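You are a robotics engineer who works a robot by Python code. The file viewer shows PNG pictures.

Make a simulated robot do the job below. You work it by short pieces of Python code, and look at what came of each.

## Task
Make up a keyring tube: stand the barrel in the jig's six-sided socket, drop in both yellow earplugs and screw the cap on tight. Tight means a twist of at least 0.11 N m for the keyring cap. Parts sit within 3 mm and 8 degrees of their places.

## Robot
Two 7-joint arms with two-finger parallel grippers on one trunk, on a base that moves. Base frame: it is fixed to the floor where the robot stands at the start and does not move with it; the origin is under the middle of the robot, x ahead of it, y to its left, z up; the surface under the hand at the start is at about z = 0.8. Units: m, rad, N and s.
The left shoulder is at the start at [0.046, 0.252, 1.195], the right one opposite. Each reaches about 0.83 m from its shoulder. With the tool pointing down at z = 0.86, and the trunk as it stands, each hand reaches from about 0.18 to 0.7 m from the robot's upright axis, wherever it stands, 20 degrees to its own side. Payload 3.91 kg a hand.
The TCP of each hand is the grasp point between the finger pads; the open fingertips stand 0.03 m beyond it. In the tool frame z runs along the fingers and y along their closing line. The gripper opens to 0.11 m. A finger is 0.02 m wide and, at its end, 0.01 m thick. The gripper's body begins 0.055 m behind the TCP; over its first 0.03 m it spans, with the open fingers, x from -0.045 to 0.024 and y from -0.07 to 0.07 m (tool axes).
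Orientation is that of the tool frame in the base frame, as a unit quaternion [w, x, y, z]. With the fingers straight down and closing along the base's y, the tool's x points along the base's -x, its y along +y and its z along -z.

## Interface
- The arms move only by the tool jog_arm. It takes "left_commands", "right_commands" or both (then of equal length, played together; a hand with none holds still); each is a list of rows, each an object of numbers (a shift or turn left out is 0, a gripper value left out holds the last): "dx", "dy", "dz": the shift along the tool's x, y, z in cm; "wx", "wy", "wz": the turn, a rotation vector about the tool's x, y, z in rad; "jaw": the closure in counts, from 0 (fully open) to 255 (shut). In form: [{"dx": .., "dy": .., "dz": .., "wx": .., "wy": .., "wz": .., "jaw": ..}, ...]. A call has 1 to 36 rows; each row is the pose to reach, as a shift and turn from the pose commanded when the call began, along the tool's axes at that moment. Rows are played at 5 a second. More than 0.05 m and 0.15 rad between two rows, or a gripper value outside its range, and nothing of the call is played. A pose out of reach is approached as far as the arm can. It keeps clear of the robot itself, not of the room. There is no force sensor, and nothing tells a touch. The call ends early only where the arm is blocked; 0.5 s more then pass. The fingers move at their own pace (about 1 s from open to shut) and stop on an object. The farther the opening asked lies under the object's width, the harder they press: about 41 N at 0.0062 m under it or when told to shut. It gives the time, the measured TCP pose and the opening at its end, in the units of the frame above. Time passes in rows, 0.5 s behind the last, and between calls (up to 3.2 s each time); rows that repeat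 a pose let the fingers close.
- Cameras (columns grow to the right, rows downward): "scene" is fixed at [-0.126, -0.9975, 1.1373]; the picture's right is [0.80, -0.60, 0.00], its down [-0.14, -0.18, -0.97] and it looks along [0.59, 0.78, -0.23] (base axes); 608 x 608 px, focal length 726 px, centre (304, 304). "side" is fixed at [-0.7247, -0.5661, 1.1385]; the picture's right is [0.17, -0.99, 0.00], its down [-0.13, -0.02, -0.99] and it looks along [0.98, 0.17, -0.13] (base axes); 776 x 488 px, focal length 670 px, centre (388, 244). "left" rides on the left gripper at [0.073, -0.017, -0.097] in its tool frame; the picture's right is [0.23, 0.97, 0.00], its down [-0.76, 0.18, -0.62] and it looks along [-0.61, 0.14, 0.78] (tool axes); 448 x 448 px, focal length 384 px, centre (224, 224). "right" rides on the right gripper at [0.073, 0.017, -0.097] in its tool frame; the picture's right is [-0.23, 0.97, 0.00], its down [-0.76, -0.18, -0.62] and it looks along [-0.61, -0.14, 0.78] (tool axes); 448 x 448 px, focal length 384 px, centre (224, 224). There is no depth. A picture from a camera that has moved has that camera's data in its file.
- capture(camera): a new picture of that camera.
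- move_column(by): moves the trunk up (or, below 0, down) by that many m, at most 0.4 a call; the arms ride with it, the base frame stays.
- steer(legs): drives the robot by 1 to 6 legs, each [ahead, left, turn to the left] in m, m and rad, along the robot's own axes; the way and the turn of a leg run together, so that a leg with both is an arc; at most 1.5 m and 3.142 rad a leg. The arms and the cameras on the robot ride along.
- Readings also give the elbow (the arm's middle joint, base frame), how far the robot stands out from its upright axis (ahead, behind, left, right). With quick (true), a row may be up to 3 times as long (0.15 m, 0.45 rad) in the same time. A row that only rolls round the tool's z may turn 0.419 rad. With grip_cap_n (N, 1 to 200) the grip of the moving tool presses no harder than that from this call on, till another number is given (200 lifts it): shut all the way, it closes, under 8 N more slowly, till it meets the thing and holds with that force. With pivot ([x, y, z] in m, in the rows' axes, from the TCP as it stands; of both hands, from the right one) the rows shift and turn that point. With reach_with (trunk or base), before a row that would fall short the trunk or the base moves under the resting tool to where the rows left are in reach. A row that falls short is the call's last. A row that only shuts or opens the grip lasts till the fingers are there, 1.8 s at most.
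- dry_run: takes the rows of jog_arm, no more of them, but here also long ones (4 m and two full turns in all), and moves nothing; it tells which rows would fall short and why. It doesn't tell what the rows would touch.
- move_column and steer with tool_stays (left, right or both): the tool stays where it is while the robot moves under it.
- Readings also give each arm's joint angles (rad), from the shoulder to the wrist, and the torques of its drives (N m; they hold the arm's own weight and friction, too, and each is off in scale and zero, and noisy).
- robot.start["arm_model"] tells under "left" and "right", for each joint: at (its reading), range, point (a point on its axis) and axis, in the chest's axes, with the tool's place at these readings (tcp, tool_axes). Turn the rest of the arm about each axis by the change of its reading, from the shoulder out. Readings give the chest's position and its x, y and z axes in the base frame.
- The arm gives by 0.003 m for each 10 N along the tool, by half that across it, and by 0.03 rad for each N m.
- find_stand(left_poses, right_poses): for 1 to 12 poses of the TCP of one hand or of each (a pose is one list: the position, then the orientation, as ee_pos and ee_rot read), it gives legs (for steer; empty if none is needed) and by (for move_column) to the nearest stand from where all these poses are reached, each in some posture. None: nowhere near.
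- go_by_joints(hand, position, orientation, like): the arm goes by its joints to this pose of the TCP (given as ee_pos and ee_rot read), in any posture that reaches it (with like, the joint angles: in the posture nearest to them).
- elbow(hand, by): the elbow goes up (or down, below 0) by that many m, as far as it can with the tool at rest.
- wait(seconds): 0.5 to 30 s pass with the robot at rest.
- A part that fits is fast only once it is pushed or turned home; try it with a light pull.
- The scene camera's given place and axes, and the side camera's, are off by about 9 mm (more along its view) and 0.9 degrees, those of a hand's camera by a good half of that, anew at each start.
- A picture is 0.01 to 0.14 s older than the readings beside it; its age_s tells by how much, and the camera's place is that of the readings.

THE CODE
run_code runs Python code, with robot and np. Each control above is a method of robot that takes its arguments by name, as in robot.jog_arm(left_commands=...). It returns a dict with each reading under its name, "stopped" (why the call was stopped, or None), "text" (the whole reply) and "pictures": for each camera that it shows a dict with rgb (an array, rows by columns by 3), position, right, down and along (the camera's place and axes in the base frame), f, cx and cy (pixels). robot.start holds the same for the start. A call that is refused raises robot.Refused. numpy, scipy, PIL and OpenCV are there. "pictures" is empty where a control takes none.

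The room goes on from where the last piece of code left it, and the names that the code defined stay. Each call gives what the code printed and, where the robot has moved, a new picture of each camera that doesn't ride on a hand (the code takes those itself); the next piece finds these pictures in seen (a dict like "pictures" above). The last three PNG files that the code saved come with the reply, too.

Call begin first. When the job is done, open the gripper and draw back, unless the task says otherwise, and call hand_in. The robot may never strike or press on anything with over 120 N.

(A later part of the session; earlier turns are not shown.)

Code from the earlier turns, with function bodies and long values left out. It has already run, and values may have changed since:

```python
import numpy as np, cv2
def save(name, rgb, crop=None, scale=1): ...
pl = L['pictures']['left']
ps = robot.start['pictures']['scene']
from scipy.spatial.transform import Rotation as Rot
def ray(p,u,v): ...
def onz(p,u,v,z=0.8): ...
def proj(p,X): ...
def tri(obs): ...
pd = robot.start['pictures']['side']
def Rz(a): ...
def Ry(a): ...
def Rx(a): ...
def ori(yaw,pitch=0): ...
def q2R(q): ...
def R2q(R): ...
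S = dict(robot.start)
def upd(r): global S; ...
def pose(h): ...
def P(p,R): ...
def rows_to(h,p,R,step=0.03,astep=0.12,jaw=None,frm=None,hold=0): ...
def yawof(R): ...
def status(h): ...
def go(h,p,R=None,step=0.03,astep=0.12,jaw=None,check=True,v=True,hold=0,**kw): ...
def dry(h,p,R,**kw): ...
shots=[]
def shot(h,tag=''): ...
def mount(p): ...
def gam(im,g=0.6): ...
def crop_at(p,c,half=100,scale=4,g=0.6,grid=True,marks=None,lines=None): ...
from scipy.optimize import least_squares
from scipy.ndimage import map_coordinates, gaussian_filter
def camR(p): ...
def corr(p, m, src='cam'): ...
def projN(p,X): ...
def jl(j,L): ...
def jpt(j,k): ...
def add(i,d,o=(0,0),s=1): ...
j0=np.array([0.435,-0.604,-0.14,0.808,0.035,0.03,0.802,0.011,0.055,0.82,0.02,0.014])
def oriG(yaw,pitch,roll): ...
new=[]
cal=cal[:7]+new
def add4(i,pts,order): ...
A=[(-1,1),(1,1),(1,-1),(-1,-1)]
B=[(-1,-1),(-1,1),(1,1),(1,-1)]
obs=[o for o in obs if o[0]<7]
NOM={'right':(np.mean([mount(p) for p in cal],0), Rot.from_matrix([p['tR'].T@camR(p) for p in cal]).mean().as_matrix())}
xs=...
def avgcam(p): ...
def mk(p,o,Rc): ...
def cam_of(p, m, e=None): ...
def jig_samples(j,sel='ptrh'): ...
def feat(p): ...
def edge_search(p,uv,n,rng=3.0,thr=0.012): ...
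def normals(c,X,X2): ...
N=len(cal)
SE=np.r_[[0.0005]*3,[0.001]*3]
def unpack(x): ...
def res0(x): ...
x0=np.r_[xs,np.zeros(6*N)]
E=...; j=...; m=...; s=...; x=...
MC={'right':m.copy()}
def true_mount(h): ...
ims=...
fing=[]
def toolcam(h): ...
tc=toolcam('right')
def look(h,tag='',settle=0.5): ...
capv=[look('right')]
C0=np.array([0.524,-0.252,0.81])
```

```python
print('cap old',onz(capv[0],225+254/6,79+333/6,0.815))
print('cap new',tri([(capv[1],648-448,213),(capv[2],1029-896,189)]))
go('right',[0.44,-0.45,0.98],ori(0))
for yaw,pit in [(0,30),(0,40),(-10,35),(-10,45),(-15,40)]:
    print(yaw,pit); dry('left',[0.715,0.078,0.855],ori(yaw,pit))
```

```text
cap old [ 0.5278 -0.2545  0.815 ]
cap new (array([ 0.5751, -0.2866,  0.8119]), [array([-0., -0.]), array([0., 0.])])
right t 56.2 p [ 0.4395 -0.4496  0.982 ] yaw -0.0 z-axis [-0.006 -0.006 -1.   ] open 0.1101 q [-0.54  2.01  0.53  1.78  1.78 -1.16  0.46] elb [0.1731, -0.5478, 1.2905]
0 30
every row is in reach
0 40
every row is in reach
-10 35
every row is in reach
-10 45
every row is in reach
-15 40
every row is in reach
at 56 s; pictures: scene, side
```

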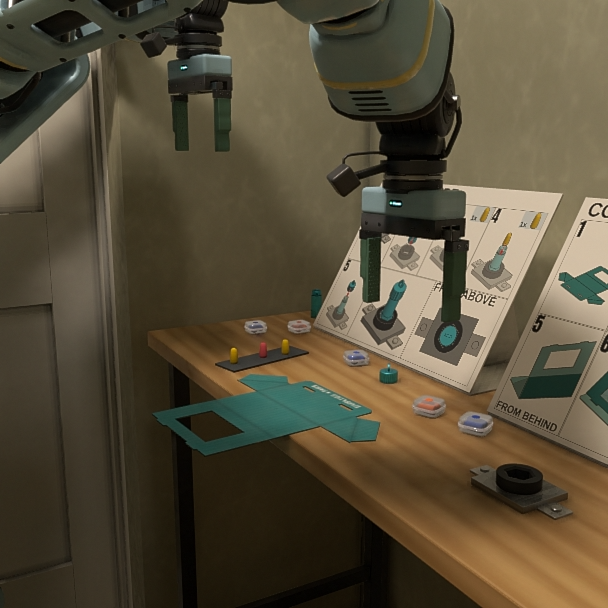

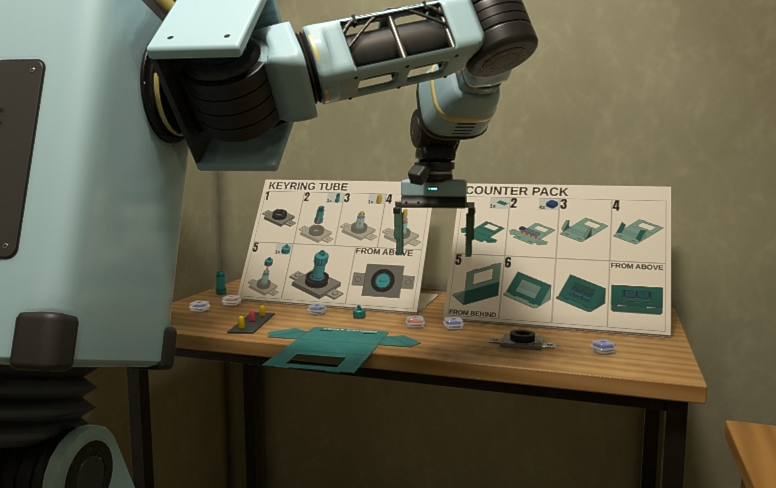

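```python
tR=NOM['right'][0]; RmR=NOM['right'][1]
Mi=np.diag([1,-1,1.])
NOM['left']=(Mi@tR, Mi@RmR@np.diag([-1,1,1.])); MC['left']=np.zeros(6)
print(NOM['left'])
bv=[]
go('left',[0.55,0.06,1.02],ori(-8,5),hold=1); bv.append(look('left'))
go('left',[0.62,0.10,0.95],ori(-15,20),hold=1); bv.append(look('left'))
go('left',[0.64,0.09,0.92],ori(-10,38),hold=1); bv.append(look('left'))
print(mount(shots[-1]), shots[-1]['tR'].T@camR(shots[-1]))
save('a.png',gam(bv[0]['rgb']),scale=2);save('b.png',gam(bv[1]['rgb']),scale=2);save('c.png',gam(bv[2]['rgb']),scale=2)
```

```text
(array([ 0.0735, -0.0172, -0.0985]), array([[ 0.2271, -0.7615, -0.6071],
       [ 0.9739,  0.1775,  0.1415],
       [ 0.    , -0.6234,  0.7819]]))
STOPPED stopped in row 4 (left hand): the arm was blocked; the commanded pose is now the measured one
left t 58.1 p [ 0.4524 -0.0037  1.1099] yaw -3.9 z-axis [ 0.0418 -0.0054 -0.9991] open 0.1102 q [ 2.17  0.21 -1.66  1.59 -1.33  1.53 -1.84] elb [0.3601, 0.292, 1.2962]
STOPPED stopped in row 2 (left hand): the arm was blocked; the commanded pose is now the measured one
left t 60.2 p [ 0.4505 -0.0048  1.1032] yaw -5.3 z-axis [ 0.0696 -0.0092 -0.9975] open 0.1102 q [ 2.16  0.21 -1.66  1.63 -1.37  1.51 -1.83] elb [0.3611, 0.2967, 1.2962]
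STOPPED stopped in row 3 (left hand): the arm was blocked; the commanded pose is now the measured one
left t 62.4 p [ 0.4523 -0.007   1.0848] yaw -6.4 z-axis [ 0.1328 -0.0195 -0.9909] open 0.1102 q [ 2.14  0.22 -1.68  1.68 -1.45  1.46 -1.81] elb [0.3609, 0.2984, 1.2903]
[ 0.0755 -0.0176 -0.0975] [[ 0.2256 -0.7637 -0.6049]
 [ 0.9742  0.1762  0.1409]
 [-0.001  -0.6211  0.7837]]
at 63 s; pictures: scene, side, a.png, b.png, c.png
```

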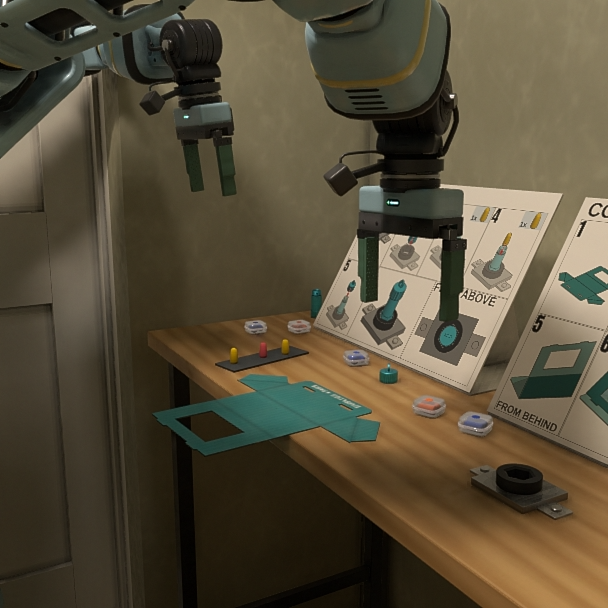

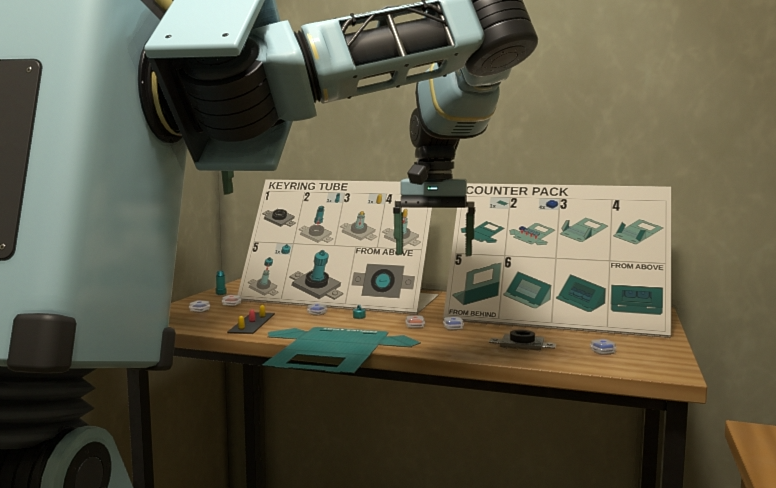

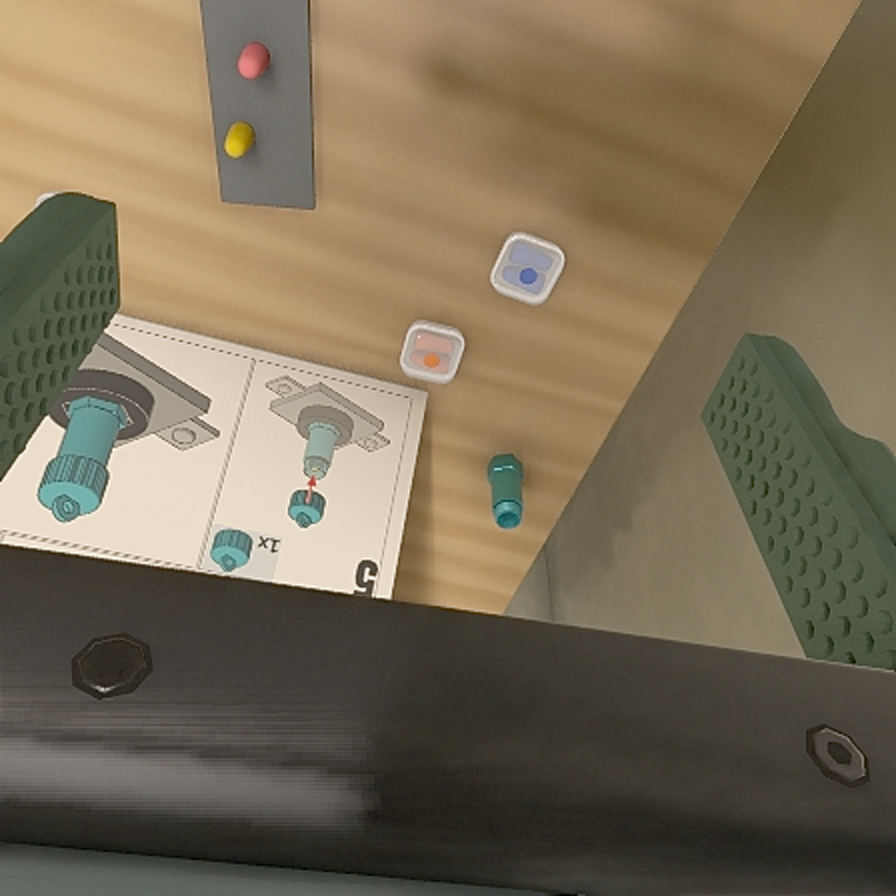

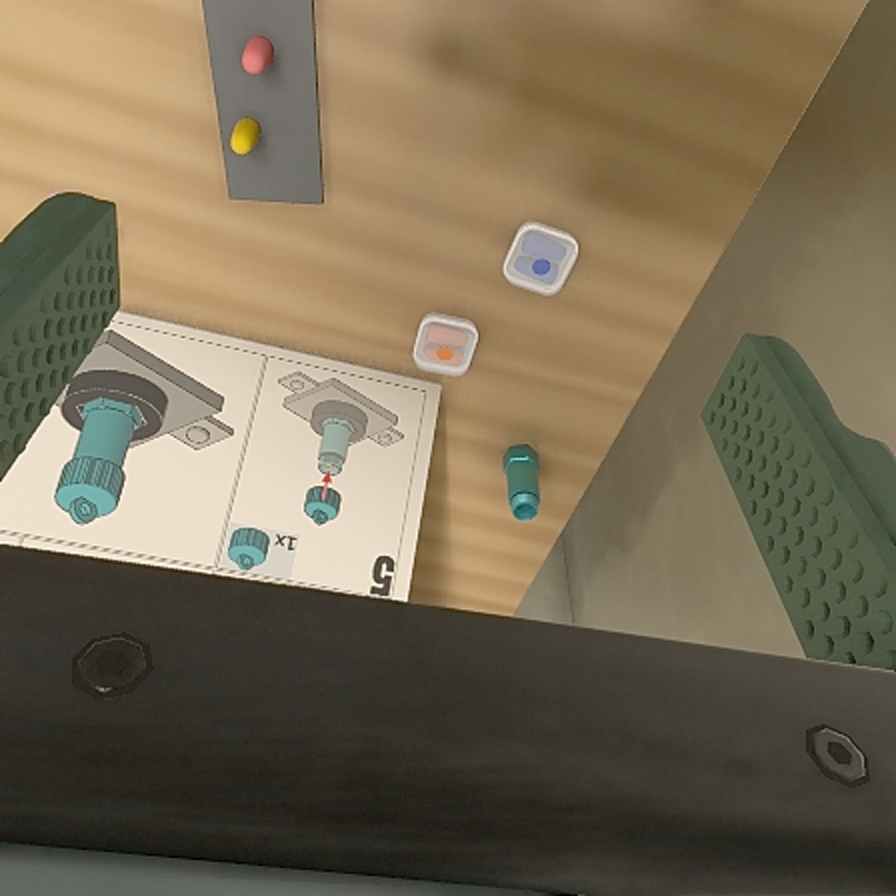

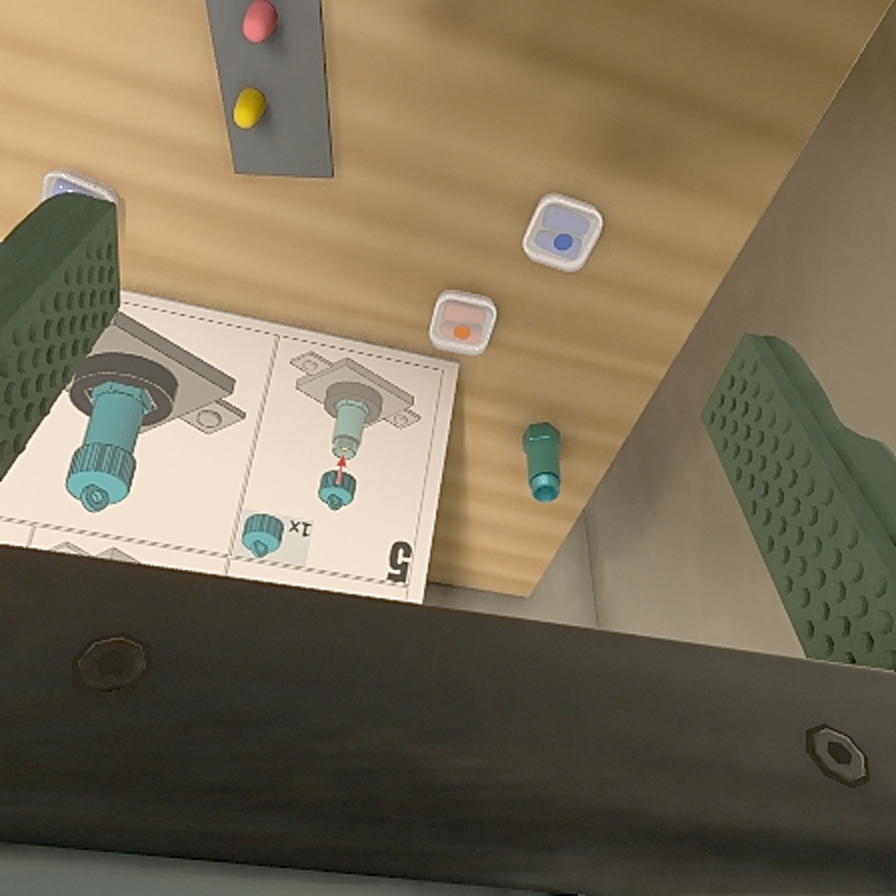

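```python
class Stop(Exception): pass
def go(h,p,R=None,step=0.03,astep=0.12,jaw=None,v=True,hold=0,**kw):
    if R is None: R=pose(h)[1]
    rows=rows_to(h,p,R,step,astep,jaw,hold=hold)
    assert len(rows)<=36,len(rows)
    r=upd(robot.jog_arm(**{h+'_commands':rows},**kw))
    if v or r['stopped']: status(h)
    if r['stopped']: print(r['text']); raise Stop(r['stopped'])
    return r
r=upd(robot.wait(seconds=0.5)); print(r['text'])
def aim(h,campos,target,up=(0,0,1),flip=True):
    t,Rm=true_mount(h); a=np.array(target,float)-campos; a/=np.linalg.norm(a)
    d=np.array(up,float)*(1 if flip else -1); d=d-a*(d@a); d/=np.linalg.norm(d)
    Rc=np.array([np.cross(d,a),d,a]).T; R=Rc@Rm.T
    return np.array(campos)-R@t,R
for cp in ([0.40,-0.40,1.12],[0.45,-0.40,1.15],[0.40,-0.35,1.10]):
    p_,R_=aim('right',np.array(cp),[0.36,0.33,1.15]); print(p_,R_[:,2],yawof(R_)); dry('right',p_,R_)
save('a.png',gam(seen['scene']['rgb']),(0,0,260,260),4)
```

```text
clock: 63.5
left_ee_pos: [0.454, -0.0072, 1.0859]
left_ee_rot: [0.066, 0.056, 0.996, -0.007]
left_opening: 0.1102
left_joint angles: [2.142, 0.223, -1.681, 1.674, -1.452, 1.457, -1.815]
left_joint torques: [9.14, 4.75, 7.57, -5.19, -0.19, -0.04, 0.06]
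left_elbow: [0.3597, 0.2996, 1.2912]
right_ee_pos: [0.4375, -0.4491, 0.9843]
right_ee_rot: [-0.001, 0.0, 1.0, -0.003]
right_opening: 0.1101
right_joint angles: [-0.538, 2.011, 0.527, 1.785, 1.782, -1.161, 0.456]
right_joint torques: [10.88, 9.81, 7.35, -2.21, -0.11, 0.01, -0.26]
right_elbow: [0.1736, -0.5466, 1.2888]
trunk travel left (down, up): [-0.464, 0.05]
robot x, y, heading: [0.0008, -0.0013, 0.0]
stands out: [0.492, 0.28, 0.354, 0.623]
chest position: [0.0161, -0.0005, 1.215]
chest axes: [[0.9511, 0.0001, -0.3088], [0.0, 1.0, 0.0004], [0.3088, -0.0003, 0.9511]]
[ 0.3884 -0.274   1.1212] [-0.0395  0.8031 -0.5945] 115.46051896313504
every row is in reach
[ 0.4299 -0.2751  1.146 ] [-0.0909  0.7737 -0.6269] 118.30452540779159
every row is in reach
[ 0.3879 -0.2241  1.1053] [-0.0439  0.8217 -0.5682] 116.61208736782316
every row is in reach
at 63 s; pictures: scene, side, a.png
```

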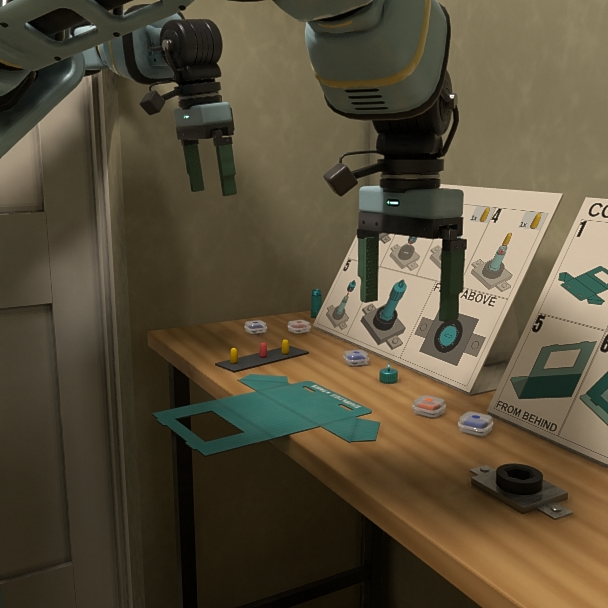

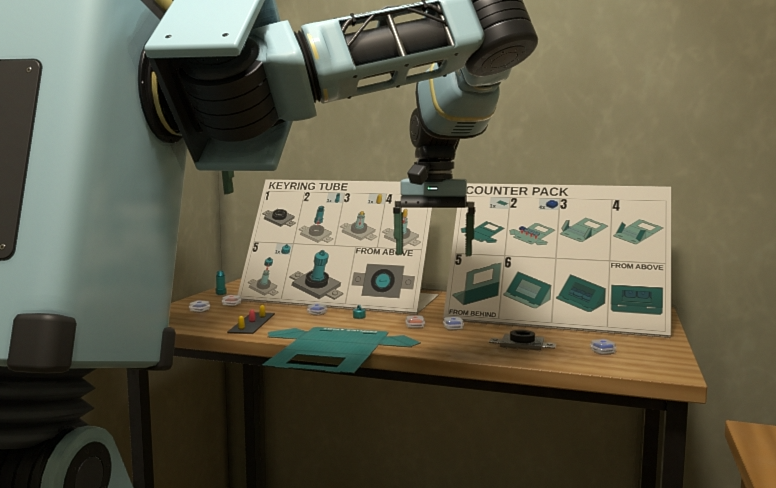

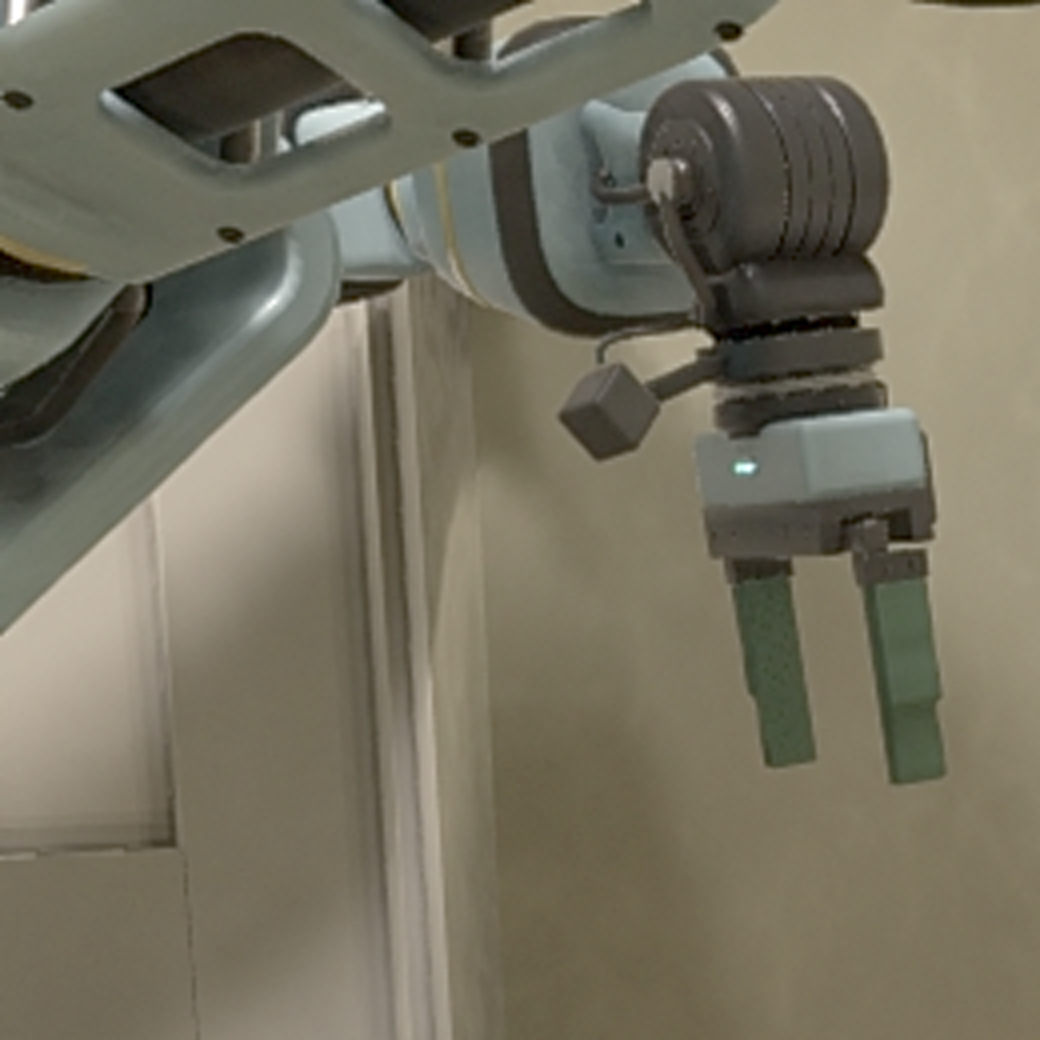

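```python
def bearing(p,u,v):
    o,d=ray(p,u,v); return o[:2],d[:2]/np.linalg.norm(d[:2])
def isect(a,b):
    t=np.linalg.solve(np.array([a[1],-b[1]]).T,b[0]-a[0]); return a[0]+t[0]*a[1]
print('corner',isect(bearing(ps,372,150),bearing(pd,218,220)),isect(bearing(ps,372,150),bearing(bv[2],597/2,600/2)))
for uv in [(690,0),(800,58),(890,100),(760,0),(890,50),(840,0)]:
    print(uv,[isect(bearing(pl,uv[0]/2,uv[1]/2),bearing(ps,u,200)) for u in (96,108,123)])
print('table far-left corner',onz(bv[2],528/2,597/2), onz(bv[2],432/2,583/2))
save('a.png',gam(pl['rgb'],0.45),(300,0,448,120),7)
save('b.png',gam(ps['rgb'],0.5),scale=2)
```

```text
corner [0.9568 0.1878] [0.9444 0.1742]
(690, 0) [array([0.5918, 0.8438]), array([0.5306, 0.6136]), array([0.4714, 0.3914])]
(800, 58) [array([0.5231, 0.6676]), array([0.483 , 0.4968]), array([0.4422, 0.3234])]
(890, 100) [array([0.4885, 0.5788]), array([0.458 , 0.4356]), array([0.4263, 0.2864])]
(760, 0) [array([0.4371, 0.447 ]), array([0.4198, 0.3418]), array([0.401 , 0.2277])]
(890, 50) [array([0.4157, 0.392 ]), array([0.4034, 0.3016]), array([0.3898, 0.2018])]
(840, 0) [array([0.3901, 0.3262]), array([0.3834, 0.2526]), array([0.376 , 0.1695])]
table far-left corner [0.9224 0.1058 0.8   ] [0.9151 0.0215 0.8   ]
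at 63 s; pictures: a.png, b.png
```

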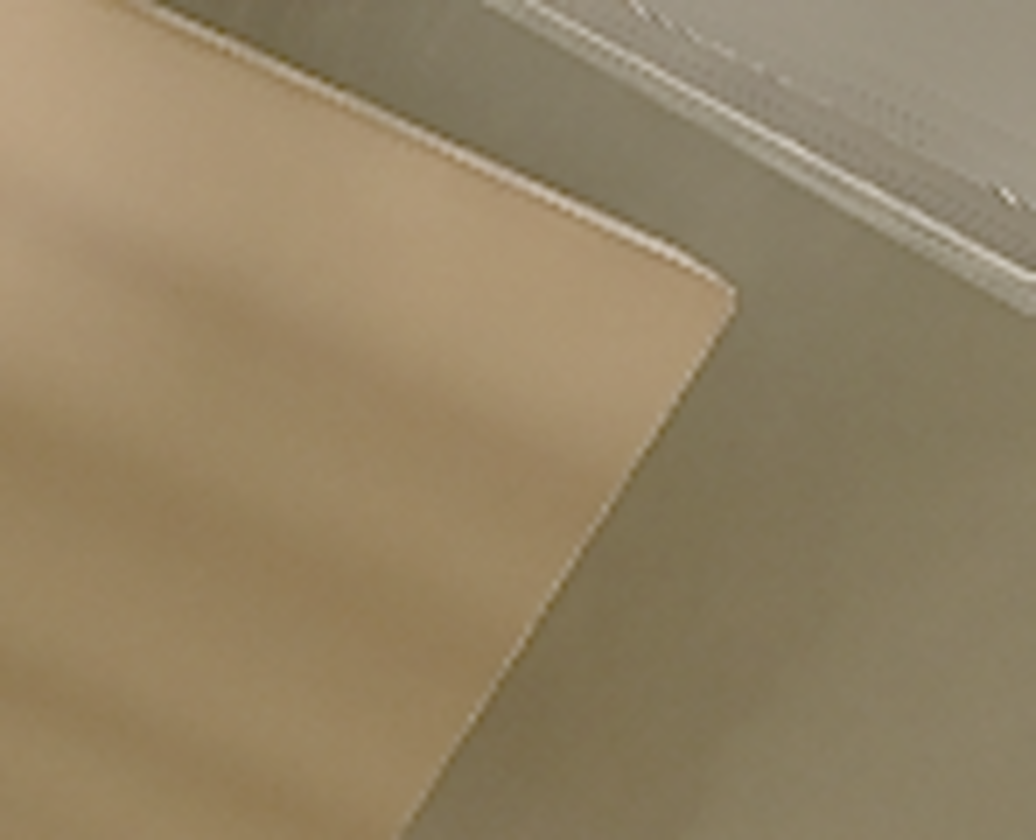

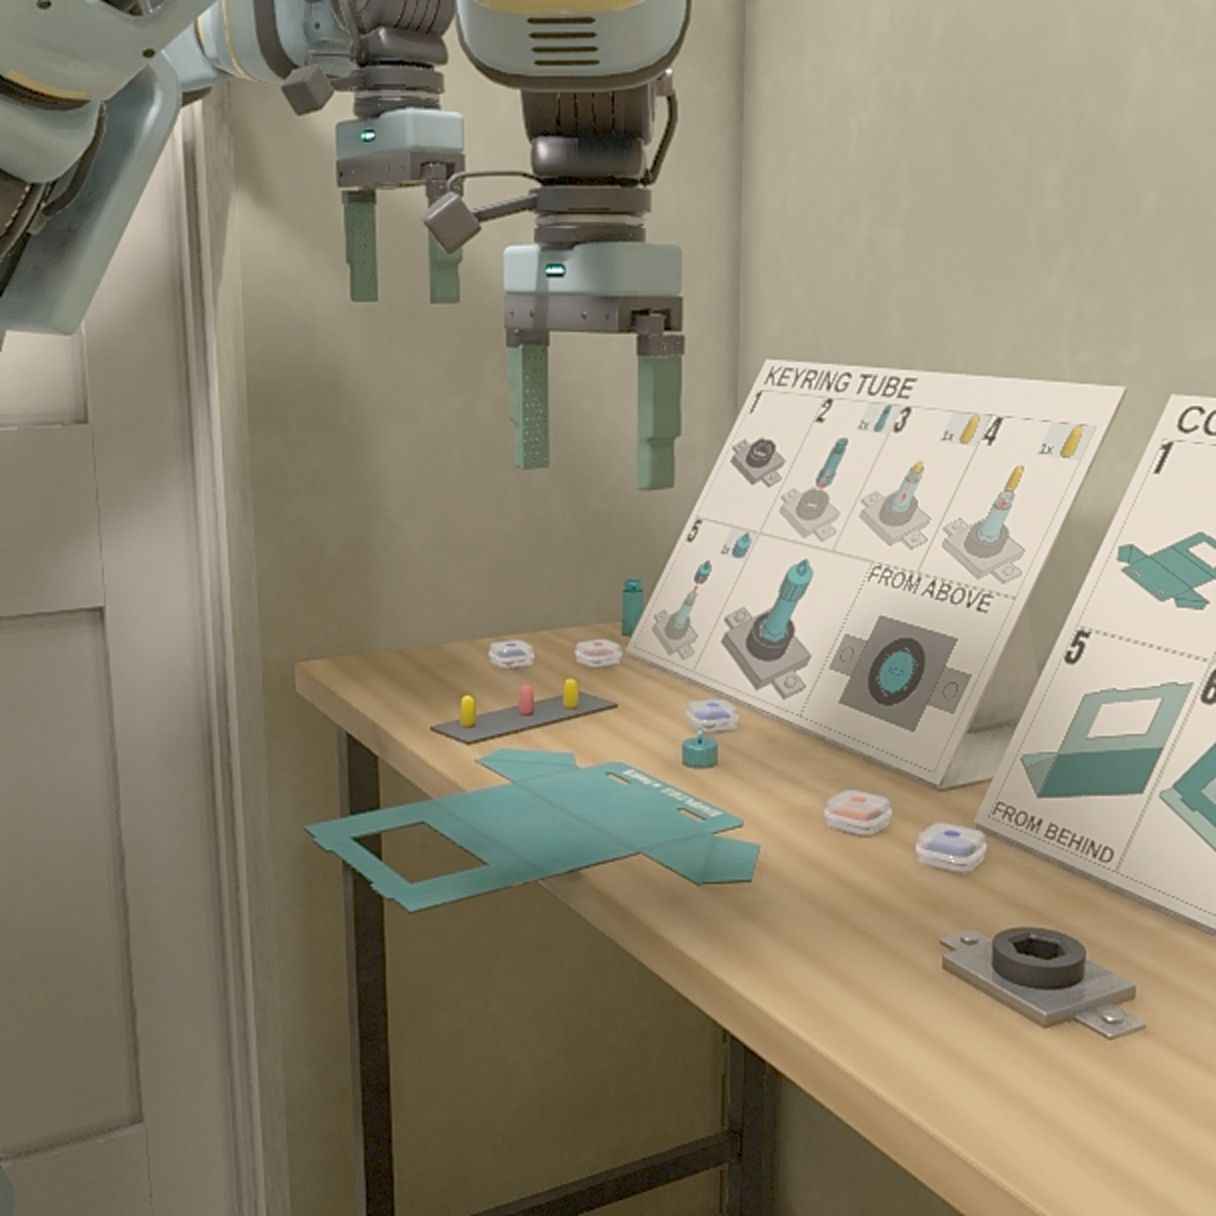

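```python
r=go('left',[0.425,-0.025,1.10],ori(-5,3),step=0.012,astep=0.04)
r=go('left',[0.37,-0.04,1.12],ori(0,0),step=0.015,astep=0.04)
print(r['text'])
```

```text
left t 64.4 p [ 0.4457 -0.0141  1.0883] yaw -6.1 z-axis [ 0.1014 -0.0114 -0.9948] open 0.1102 q [ 2.15  0.2  -1.67  1.67 -1.42  1.48 -1.79] elb [0.3639, 0.2889, 1.2916]
clock: 64.4
left_ee_pos: [0.4457, -0.0141, 1.0883]
left_ee_rot: [0.051, 0.053, 0.997, -0.003]
left_opening: 0.1102
left_joint angles: [2.149, 0.201, -1.669, 1.674, -1.422, 1.48, -1.787]
left_joint torques: [11.57, 3.8, 8.28, -2.9, -0.17, -0.09, 0.13]
left_elbow: [0.3639, 0.2889, 1.2916]
right_ee_pos: [0.4405, -0.4504, 0.9821]
right_ee_rot: [-0.002, -0.001, 1.0, -0.004]
right_opening: 0.1101
right_joint angles: [-0.536, 2.009, 0.527, 1.787, 1.782, -1.162, 0.456]
right_joint torques: [11.52, 8.58, 7.02, -2.19, -0.09, 0.01, -0.29]
right_elbow: [0.1736, -0.5466, 1.2888]
left joints allow a turn about the tool's z of: [1.222, -5.236]
trunk travel left (down, up): [-0.464, 0.05]
robot x, y, heading: [0.0009, -0.0013, 0.0]
stands out: [0.491, 0.28, 0.346, 0.623]
chest position: [0.0197, 0.0, 1.2148]
chest axes: [[0.95, -0.0002, -0.3123], [0.0003, 1.0, 0.0002], [0.3123, -0.0003, 0.95]]
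stopped in row 3 (left hand): the arm was blocked; the commanded pose is now the measured one
Traceback (most recent call last):
  File "code16", line 2, in <module>
    r=go('left',[0.425,-0.025,1.10],ori(-5,3),step=0.012,astep=0.04)
  File "code14", line 9, in go
    if r['stopped']: print(r['text']); raise Stop(r['stopped'])
                                       ^^^^^^^^^^^^^^^^^^^^^^^^
Stop: stopped in row 3 (left hand): the arm was blocked; the commanded pose is now the measured one
at 64 s; pictures: scene, side
```

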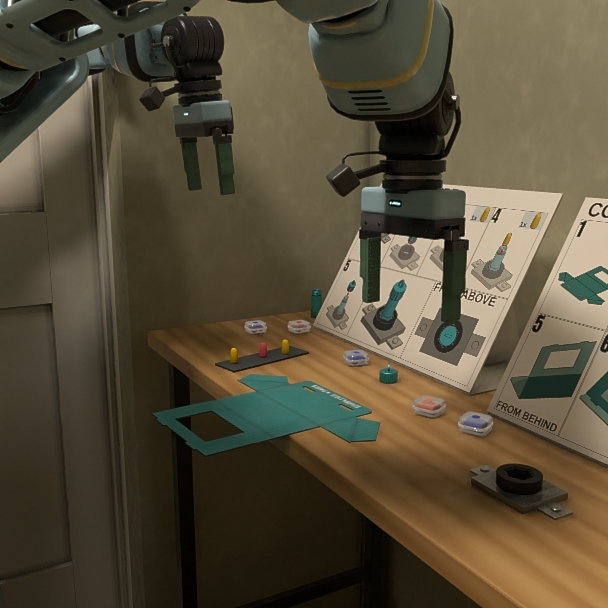

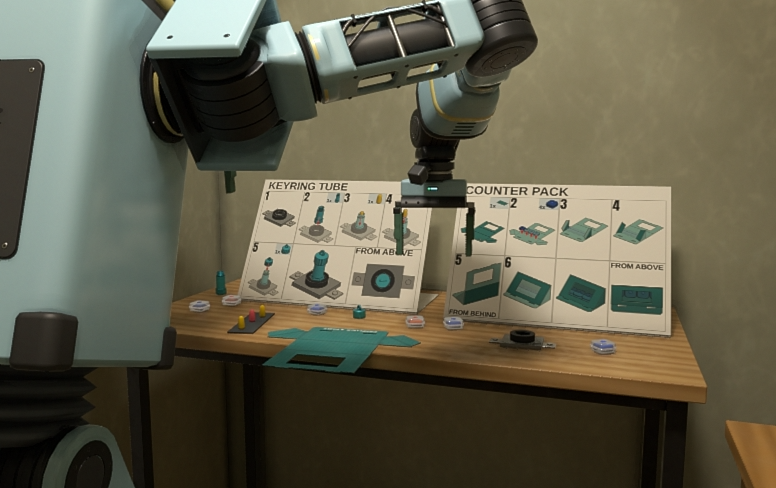

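```python
r=upd(robot.steer(legs=[[-0.06,0,0]])); print(r['text'])
```

```text
clock: 66.0
left_ee_pos: [0.3866, -0.0134, 1.0872]
left_ee_rot: [0.05, 0.053, 0.997, -0.004]
left_opening: 0.1102
left_joint angles: [2.147, 0.202, -1.669, 1.676, -1.422, 1.478, -1.785]
left_joint torques: [11.1, 2.87, 8.07, -3.02, -0.14, 0.0, 0.06]
left_elbow: [0.303, 0.2904, 1.2892]
right_ee_pos: [0.3808, -0.4503, 0.9822]
right_ee_rot: [-0.003, -0.001, 1.0, -0.004]
right_opening: 0.1101
right_joint angles: [-0.536, 2.009, 0.527, 1.787, 1.782, -1.162, 0.456]
right_joint torques: [11.74, 8.95, 7.32, -1.61, -0.05, -0.1, -0.29]
right_elbow: [0.1127, -0.5433, 1.2898]
trunk travel left (down, up): [-0.464, 0.05]
robot x, y, heading: [-0.0576, -0.0016, 0.002]
stands out: [0.493, 0.28, 0.346, 0.623]
chest position: [-0.0375, 0.0004, 1.2159]
chest axes: [[0.9494, -0.0003, -0.314], [0.0003, 1.0, 0.0], [0.314, -0.0001, 0.9494]]
at 66 s; pictures: scene, side
```

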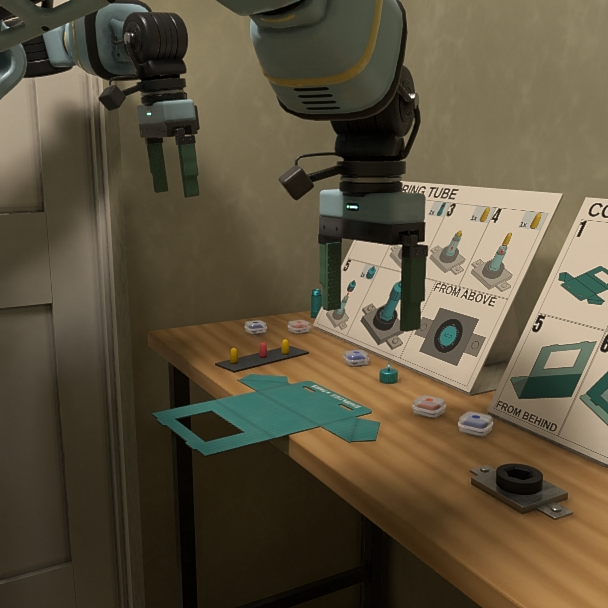

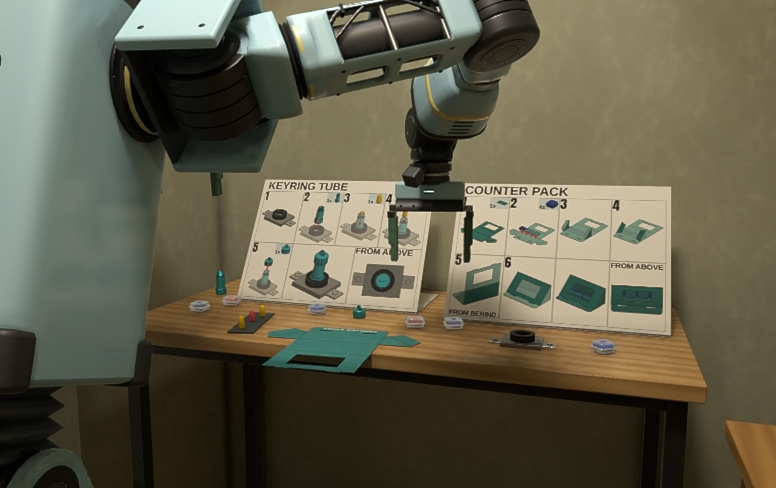

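```python
go('right',[0.33,-0.36,1.0],ori(0))
r=upd(robot.steer(legs=[[0,-0.22,0]])); print(r['text'])
if not r['stopped']:
    r=upd(robot.steer(legs=[[0.06,0,0]])); print(r['text'])
```

```text
right t 67.3 p [ 0.329  -0.3586  1.0014] yaw 0.1 z-axis [ 0.004 -0.006 -1.   ] open 0.1101 q [-0.44  2.04  0.52  2.13  1.72 -1.16  0.81] elb [0.1116, -0.5421, 1.3066]
clock: 69.9
left_ee_pos: [0.386, -0.2311, 1.0875]
left_ee_rot: [0.051, 0.053, 0.997, -0.004]
left_opening: 0.1102
left_joint angles: [2.147, 0.202, -1.669, 1.674, -1.422, 1.478, -1.787]
left_joint torques: [10.99, 3.73, 8.63, -2.5, -0.18, -0.16, 0.13]
left_elbow: [0.2999, 0.0694, 1.2916]
right_ee_pos: [0.3291, -0.5765, 1.002]
right_ee_rot: [0.001, -0.001, 1.0, -0.002]
right_opening: 0.1101
right_joint angles: [-0.436, 2.042, 0.522, 2.122, 1.721, -1.155, 0.806]
right_joint torques: [10.38, 8.67, 6.56, -1.52, -0.12, -0.04, -0.2]
right_elbow: [0.1091, -0.7595, 1.3101]
trunk travel left (down, up): [-0.464, 0.05]
robot x, y, heading: [-0.0597, -0.2197, 0.0]
stands out: [0.487, 0.28, 0.348, 0.62]
chest position: [-0.0398, -0.2178, 1.2147]
chest axes: [[0.9498, -0.0006, -0.313], [0.0003, 1.0, -0.0011], [0.313, 0.0009, 0.9498]]
clock: 71.5
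left_ee_pos: [0.4434, -0.2324, 1.0875]
left_ee_rot: [0.051, 0.053, 0.997, -0.003]
left_opening: 0.1102
left_joint angles: [2.147, 0.202, -1.669, 1.676, -1.422, 1.478, -1.787]
left_joint torques: [11.55, 3.29, 7.89, -2.26, -0.24, -0.12, 0.12]
left_elbow: [0.3604, 0.071, 1.2899]
right_ee_pos: [0.3855, -0.577, 1.0023]
right_ee_rot: [0.002, -0.001, 1.0, -0.002]
right_opening: 0.1101
right_joint angles: [-0.436, 2.042, 0.522, 2.122, 1.721, -1.157, 0.806]
right_joint torques: [10.1, 8.49, 6.99, -1.66, -0.16, 0.03, -0.2]
right_elbow: [0.169, -0.761, 1.3116]
trunk travel left (down, up): [-0.464, 0.05]
robot x, y, heading: [0.0004, -0.2201, -0.0]
stands out: [0.486, 0.28, 0.346, 0.622]
chest position: [0.0186, -0.2182, 1.216]
chest axes: [[0.9501, -0.0004, -0.312], [0.0004, 1.0, 0.0], [0.312, -0.0001, 0.9501]]
at 71 s; pictures: scene, side
```

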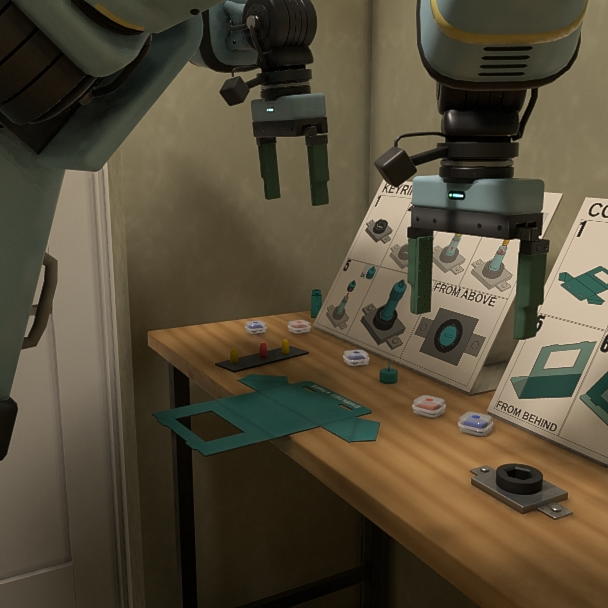

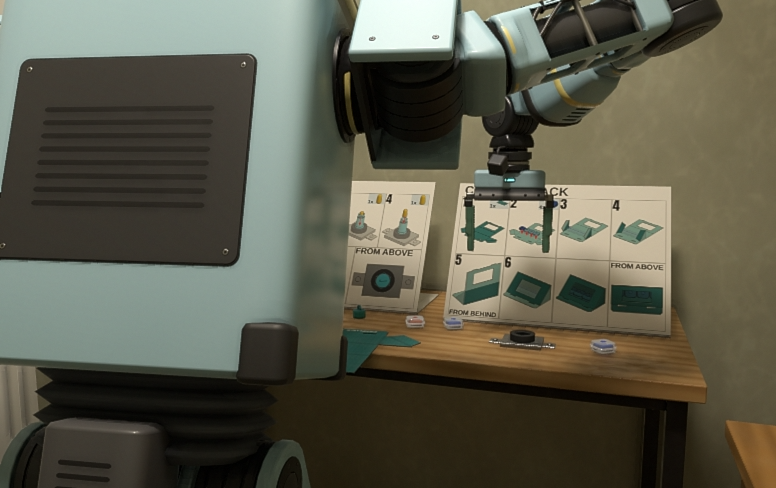

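```python
WC=np.array([0.41,0.25]); WA=np.array([0.989,-0.146]); WN=np.array([0.146,0.989])
def wallclr(p):
    d=np.array(p[:2])-WC; return np.hypot(max(0,-d@WA),max(0,-d@WN))
from scipy.spatial.transform import Slerp
def goL(p,R,n=None,lim=0.10,**kw):
    p0,Rc=pose('left'); p=np.array(p)
    n=n or int(np.ceil(max(np.linalg.norm(p-p0)/0.06,Rot.from_matrix(Rc.T@R).magnitude()/0.2,0.5)))
    sl=Slerp([0,1],Rot.from_matrix([Rc,R]))
    for i in range(1,n+1):
        go('left',p0+(p-p0)*i/n,sl(i/n).as_matrix(),step=0.02,astep=0.08,v=(i==n),**kw)
        c=wallclr(S['left_elbow']); print('  elbow',S['left_elbow'],'clear %.3f'%c)
        if c<lim: raise Stop('elbow near wall')
goL([0.54,-0.06,1.0],ori(0,15))
bv=[look('left')]
goL([0.62,0.05,0.95],ori(0,30))
bv.append(look('left'))
save('a.png',gam(bv[0]['rgb']),scale=2);save('b.png',gam(bv[1]['rgb']),scale=2)
```

```text
elbow [0.3586, 0.1094, 1.2783] clear 0.150
  elbow [0.352, 0.141, 1.2663] clear 0.123
  elbow [0.3384, 0.1733, 1.2566] clear 0.105
left t 75.8 p [ 0.5373 -0.0594  0.9978] yaw 0.1 z-axis [ 0.2598  0.0003 -0.9657] open 0.1102 q [ 2.02  0.6  -1.83  1.74 -1.74  1.26 -1.96] elb [0.328, 0.1959, 1.2397]
  elbow [0.328, 0.1959, 1.2397] clear 0.098
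Traceback (most recent call last):
  File "code19", line 14, in <module>
    goL([0.54,-0.06,1.0],ori(0,15))
    ~~~^^^^^^^^^^^^^^^^^^^^^^^^^^^^
  File "code19", line 13, in goL
    if c<lim: raise Stop('elbow near wall')
              ^^^^^^^^^^^^^^^^^^^^^^^^^^^^^
Stop: elbow near wall
at 76 s; pictures: scene, side
```

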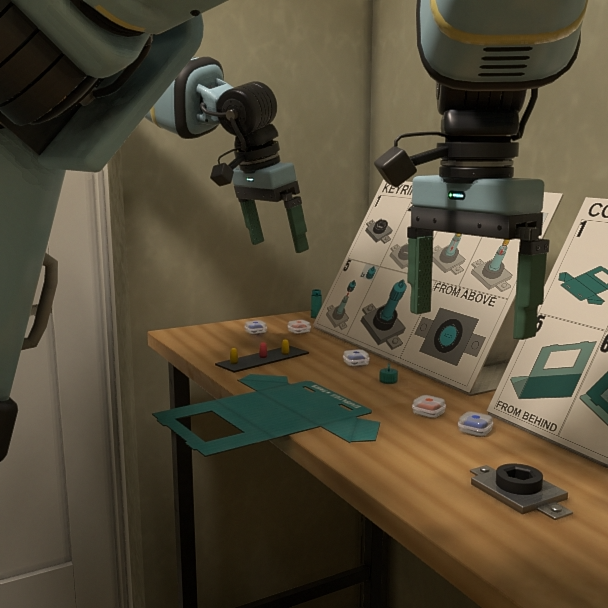

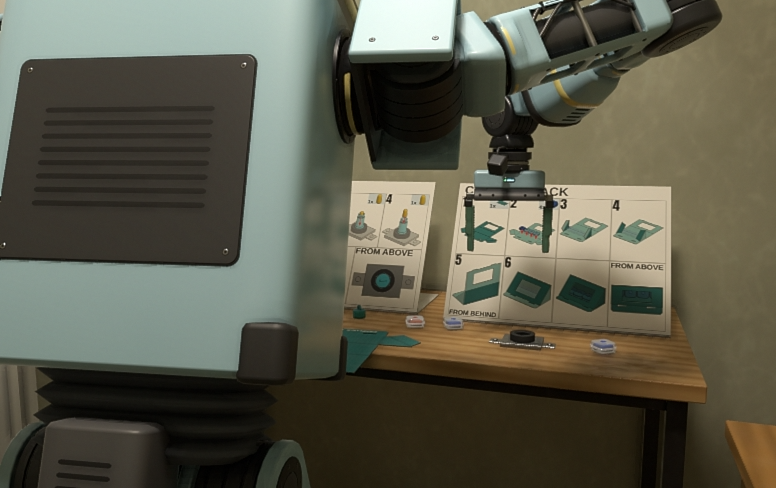

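```python
go('right',[0.42,-0.48,1.0],ori(0))
r=upd(robot.steer(legs=[[0,-0.08,0]])); print(r['stopped'],S['robot x, y, heading'],S['stands out'],S['left_elbow'])
assert not r['stopped']
dry('left',[0.715,0.078,0.85],ori(-8,42))
goL([0.57,-0.01,0.98],ori(0,20))
bv=[look('left')]
goL([0.62,0.07,0.93],ori(-5,33))
bv.append(look('left'))
save('a.png',gam(bv[0]['rgb']),scale=2);save('b.png',gam(bv[1]['rgb']),scale=2)
```

```text
right t 77.2 p [ 0.4189 -0.4789  0.9998] yaw 0.0 z-axis [ 0.002 -0.004 -1.   ] open 0.1101 q [-0.6   2.37  0.68  2.06  1.82 -1.03  1.02] elb [0.2561, -0.691, 1.3409]
None [0.0032, -0.2963, -0.001] [0.567, 0.28, 0.488, 0.551] [0.3275, 0.1162, 1.2389]
every row is in reach
  elbow [0.3122, 0.1461, 1.2324] clear 0.143
  elbow [0.2992, 0.1689, 1.2257] clear 0.137
left t 81.9 p [ 0.5676 -0.0112  0.9791] yaw 0.1 z-axis [ 0.3426  0.0043 -0.9395] open 0.1102 q [ 1.98  0.87 -1.84  1.7  -1.83  1.14 -2.22] elb [0.2775, 0.1918, 1.2208]
  elbow [0.2775, 0.1918, 1.2208] clear 0.145
  elbow [0.2649, 0.1988, 1.2079] clear 0.154
left t 84.5 p [0.6196 0.0692 0.9312] yaw -5.0 z-axis [ 0.5428 -0.0507 -0.8384] open 0.1102 q [ 1.84  0.95 -1.86  1.51 -1.96  0.75 -2.44] elb [0.2546, 0.2062, 1.1943]
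  elbow [0.2546, 0.2062, 1.1943] clear 0.161
at 85 s; pictures: scene, side, a.png, b.png
```

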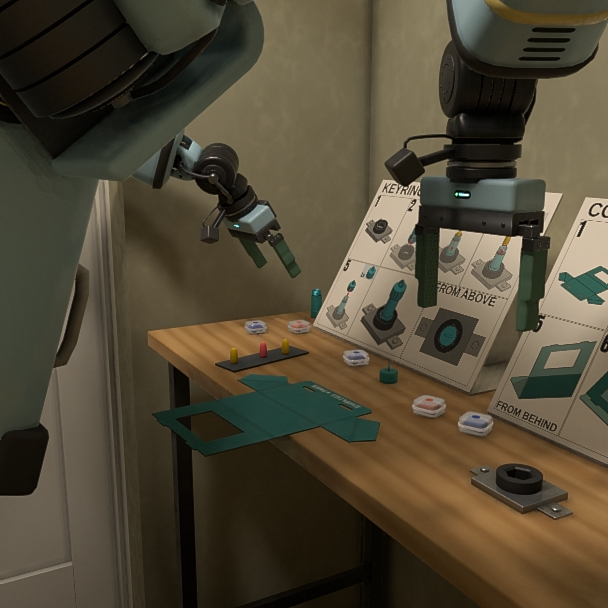

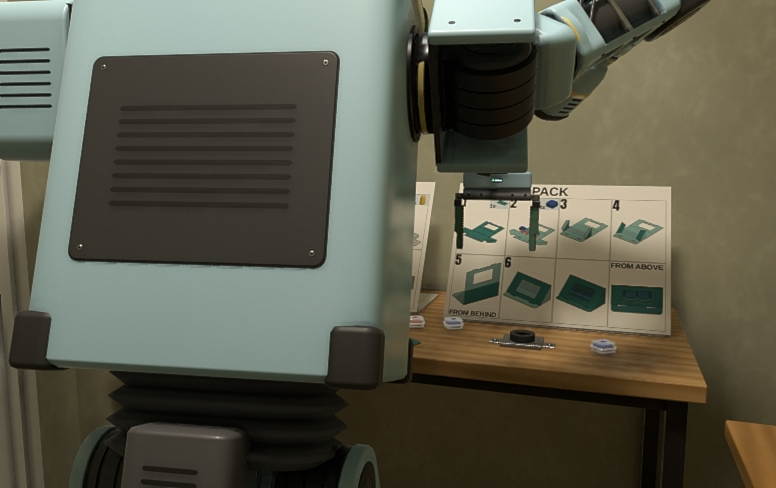

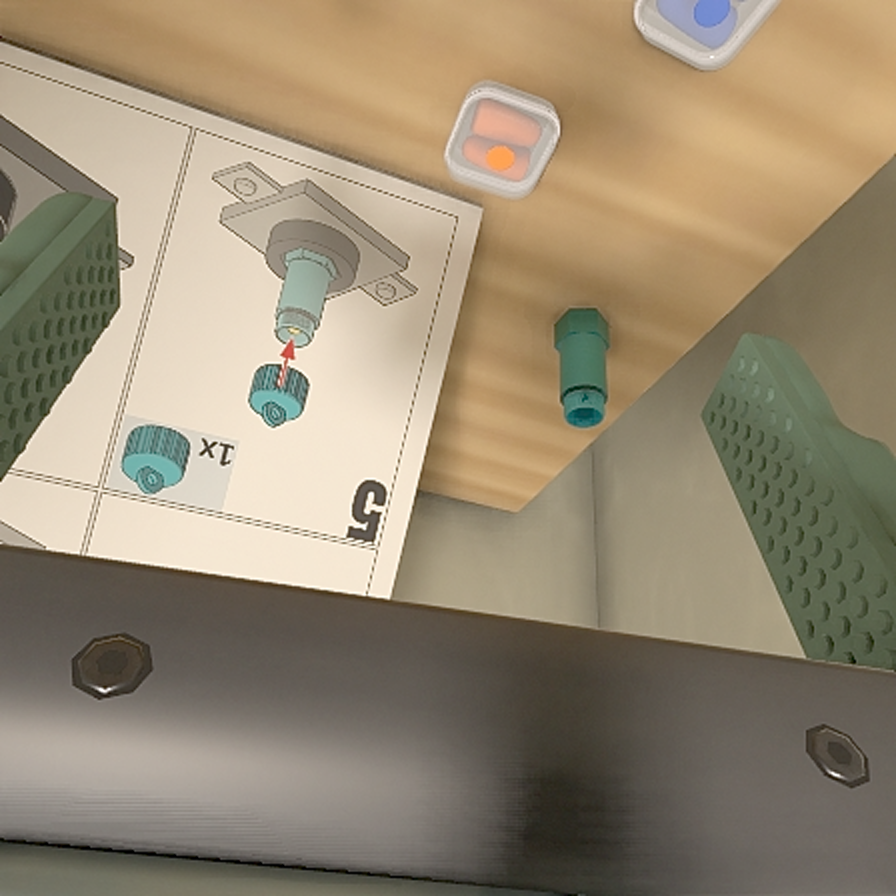

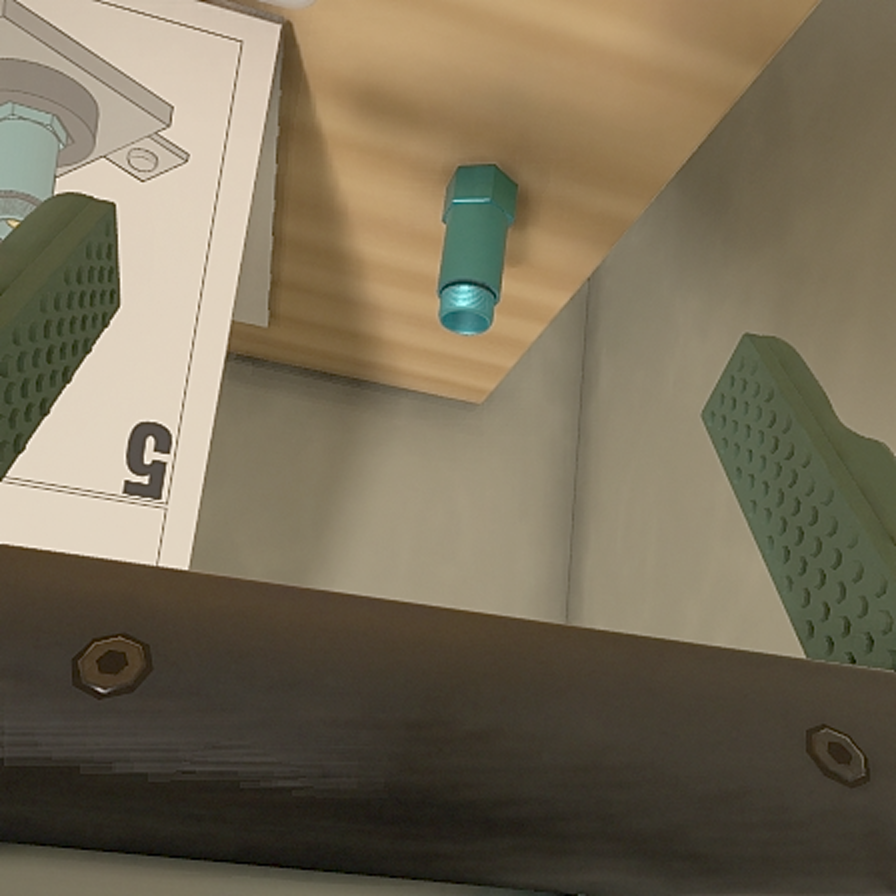

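```python
tc=toolcam('right')
def onplane(p,u,v,ax,val):
    o,d=ray(p,u,v); return o+d*(val-o[ax])/d[ax]
scr=[onplane(tc,152/2,722/2,0,0.024),onplane(tc,768/2,631/2,0,0.024)]; print(scr)
TP=[(np.array([0.0112,-0.0551,0.0268]),(115,203)),(np.array([-0.0069,-0.0551,0.0268]),(120,306)),(np.array([0.0112,0.0551,0.0268]),(748,334)),(np.array([-0.0069,0.0551,0.0268]),(702,415)),(scr[0],(111,665)),(scr[1],(838,755))]
pl['h']='left'; pl['tp']=np.array(robot.start['left_ee_pos']); pl['tR']=q2R(robot.start['left_ee_rot'])
lsh=[p for p in shots if p['h']=='left']
V=[pl,lsh[2],lsh[3],lsh[4]]
pts={'top':{0:(487,521),1:(545,492),2:(584,414),3:(466,321)},
 'bcorner':{0:(417,405),1:(459,365),2:(483,207),3:(283,22)},
 'tcorner':{1:(528,597),2:(516,512),3:(482,403)},
 'odot':{0:(424,376),1:(462,332),2:(500,158)},
 'bdot':{0:(516,304),1:(563,242),2:(711,11)}}
names=list(pts)
def resL(x):
    MC['left']=x[:6]; t=toolcam('left')
    out=[(proj(t,X)-np.array(uv)/2)/1.5 for X,uv in TP]
    cs=[cam_of(p,x[:6]) for p in V]
    for k,nm in enumerate(names):
        for i,uv in pts[nm].items(): out.append((proj(cs[i],x[6+3*k:9+3*k])-np.array(uv)/2)/1.0)
    return np.concatenate(out+[x[:3]/0.004,x[3:6]/0.008,[(x[6+3*2+2]-0.8)/0.001]])
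X0=np.concatenate([tri([(V[i],uv[0]/2,uv[1]/2) for i,uv in pts[nm].items()])[0] for nm in names])
s=least_squares(resL,np.r_[np.zeros(6),X0],x_scale=0.001); MC['left']=s.x[:6].copy()
print(s.x[:6],true_mount('left')[0]); print(dict(zip(names,s.x[6:].reshape(-1,3)))); print(s.fun.round(1))
BT=s.x[6:9].copy()
bv=[cam_of(p,MC['left']) for p in lsh[3:5]]
print('board edge',tri([(bv[0],392/2,598/2)]+[(bv[1],283/2,22/2)])[0] if 0 else '')
save('a.png',np.hstack([crop_at(c,proj(c,BT-[0,0,0.028]),55,6,marks=[proj(c,BT),proj(c,[BT[0],BT[1],0.8])]) for c in bv]))
```

```text
[array([ 0.024 , -0.025 , -0.0648]), array([ 0.024 ,  0.0255, -0.0648])]
[ 0.0023  0.0016  0.0071 -0.0046  0.0008  0.0053] [ 0.0685 -0.0137 -0.094 ]
{'top': array([0.7276, 0.0797, 0.855 ]), 'bcorner': array([0.6743, 0.0178, 0.804 ]), 'tcorner': array([0.9288, 0.1088, 0.7998]), 'odot': array([0.6402, 0.0157, 0.8172]), 'bdot': array([0.5757, 0.0598, 0.8183])}
[-0.4  0.1 -0.6 -1.3 -0.9  0.5  0.2 -0.2  0.8 -0.2 -0.2  0.6  0.1  1.2
  0.4 -0.2  0.7  0.9 -0.8 -1.1  0.4  0.2  0.1 -1.  -0.3  0.8 -0.  -0.2
  0.2 -0.1  0.5  0.3 -0.6 -0.1  0.2 -0.3  0.2 -0.2 -0.2  0.2 -0.1  0.1
  0.1  0.1 -0.  -0.1  0.6  0.4  1.8 -0.6  0.1  0.7 -0.2]
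board edge
at 85 s; pictures: a.png
```

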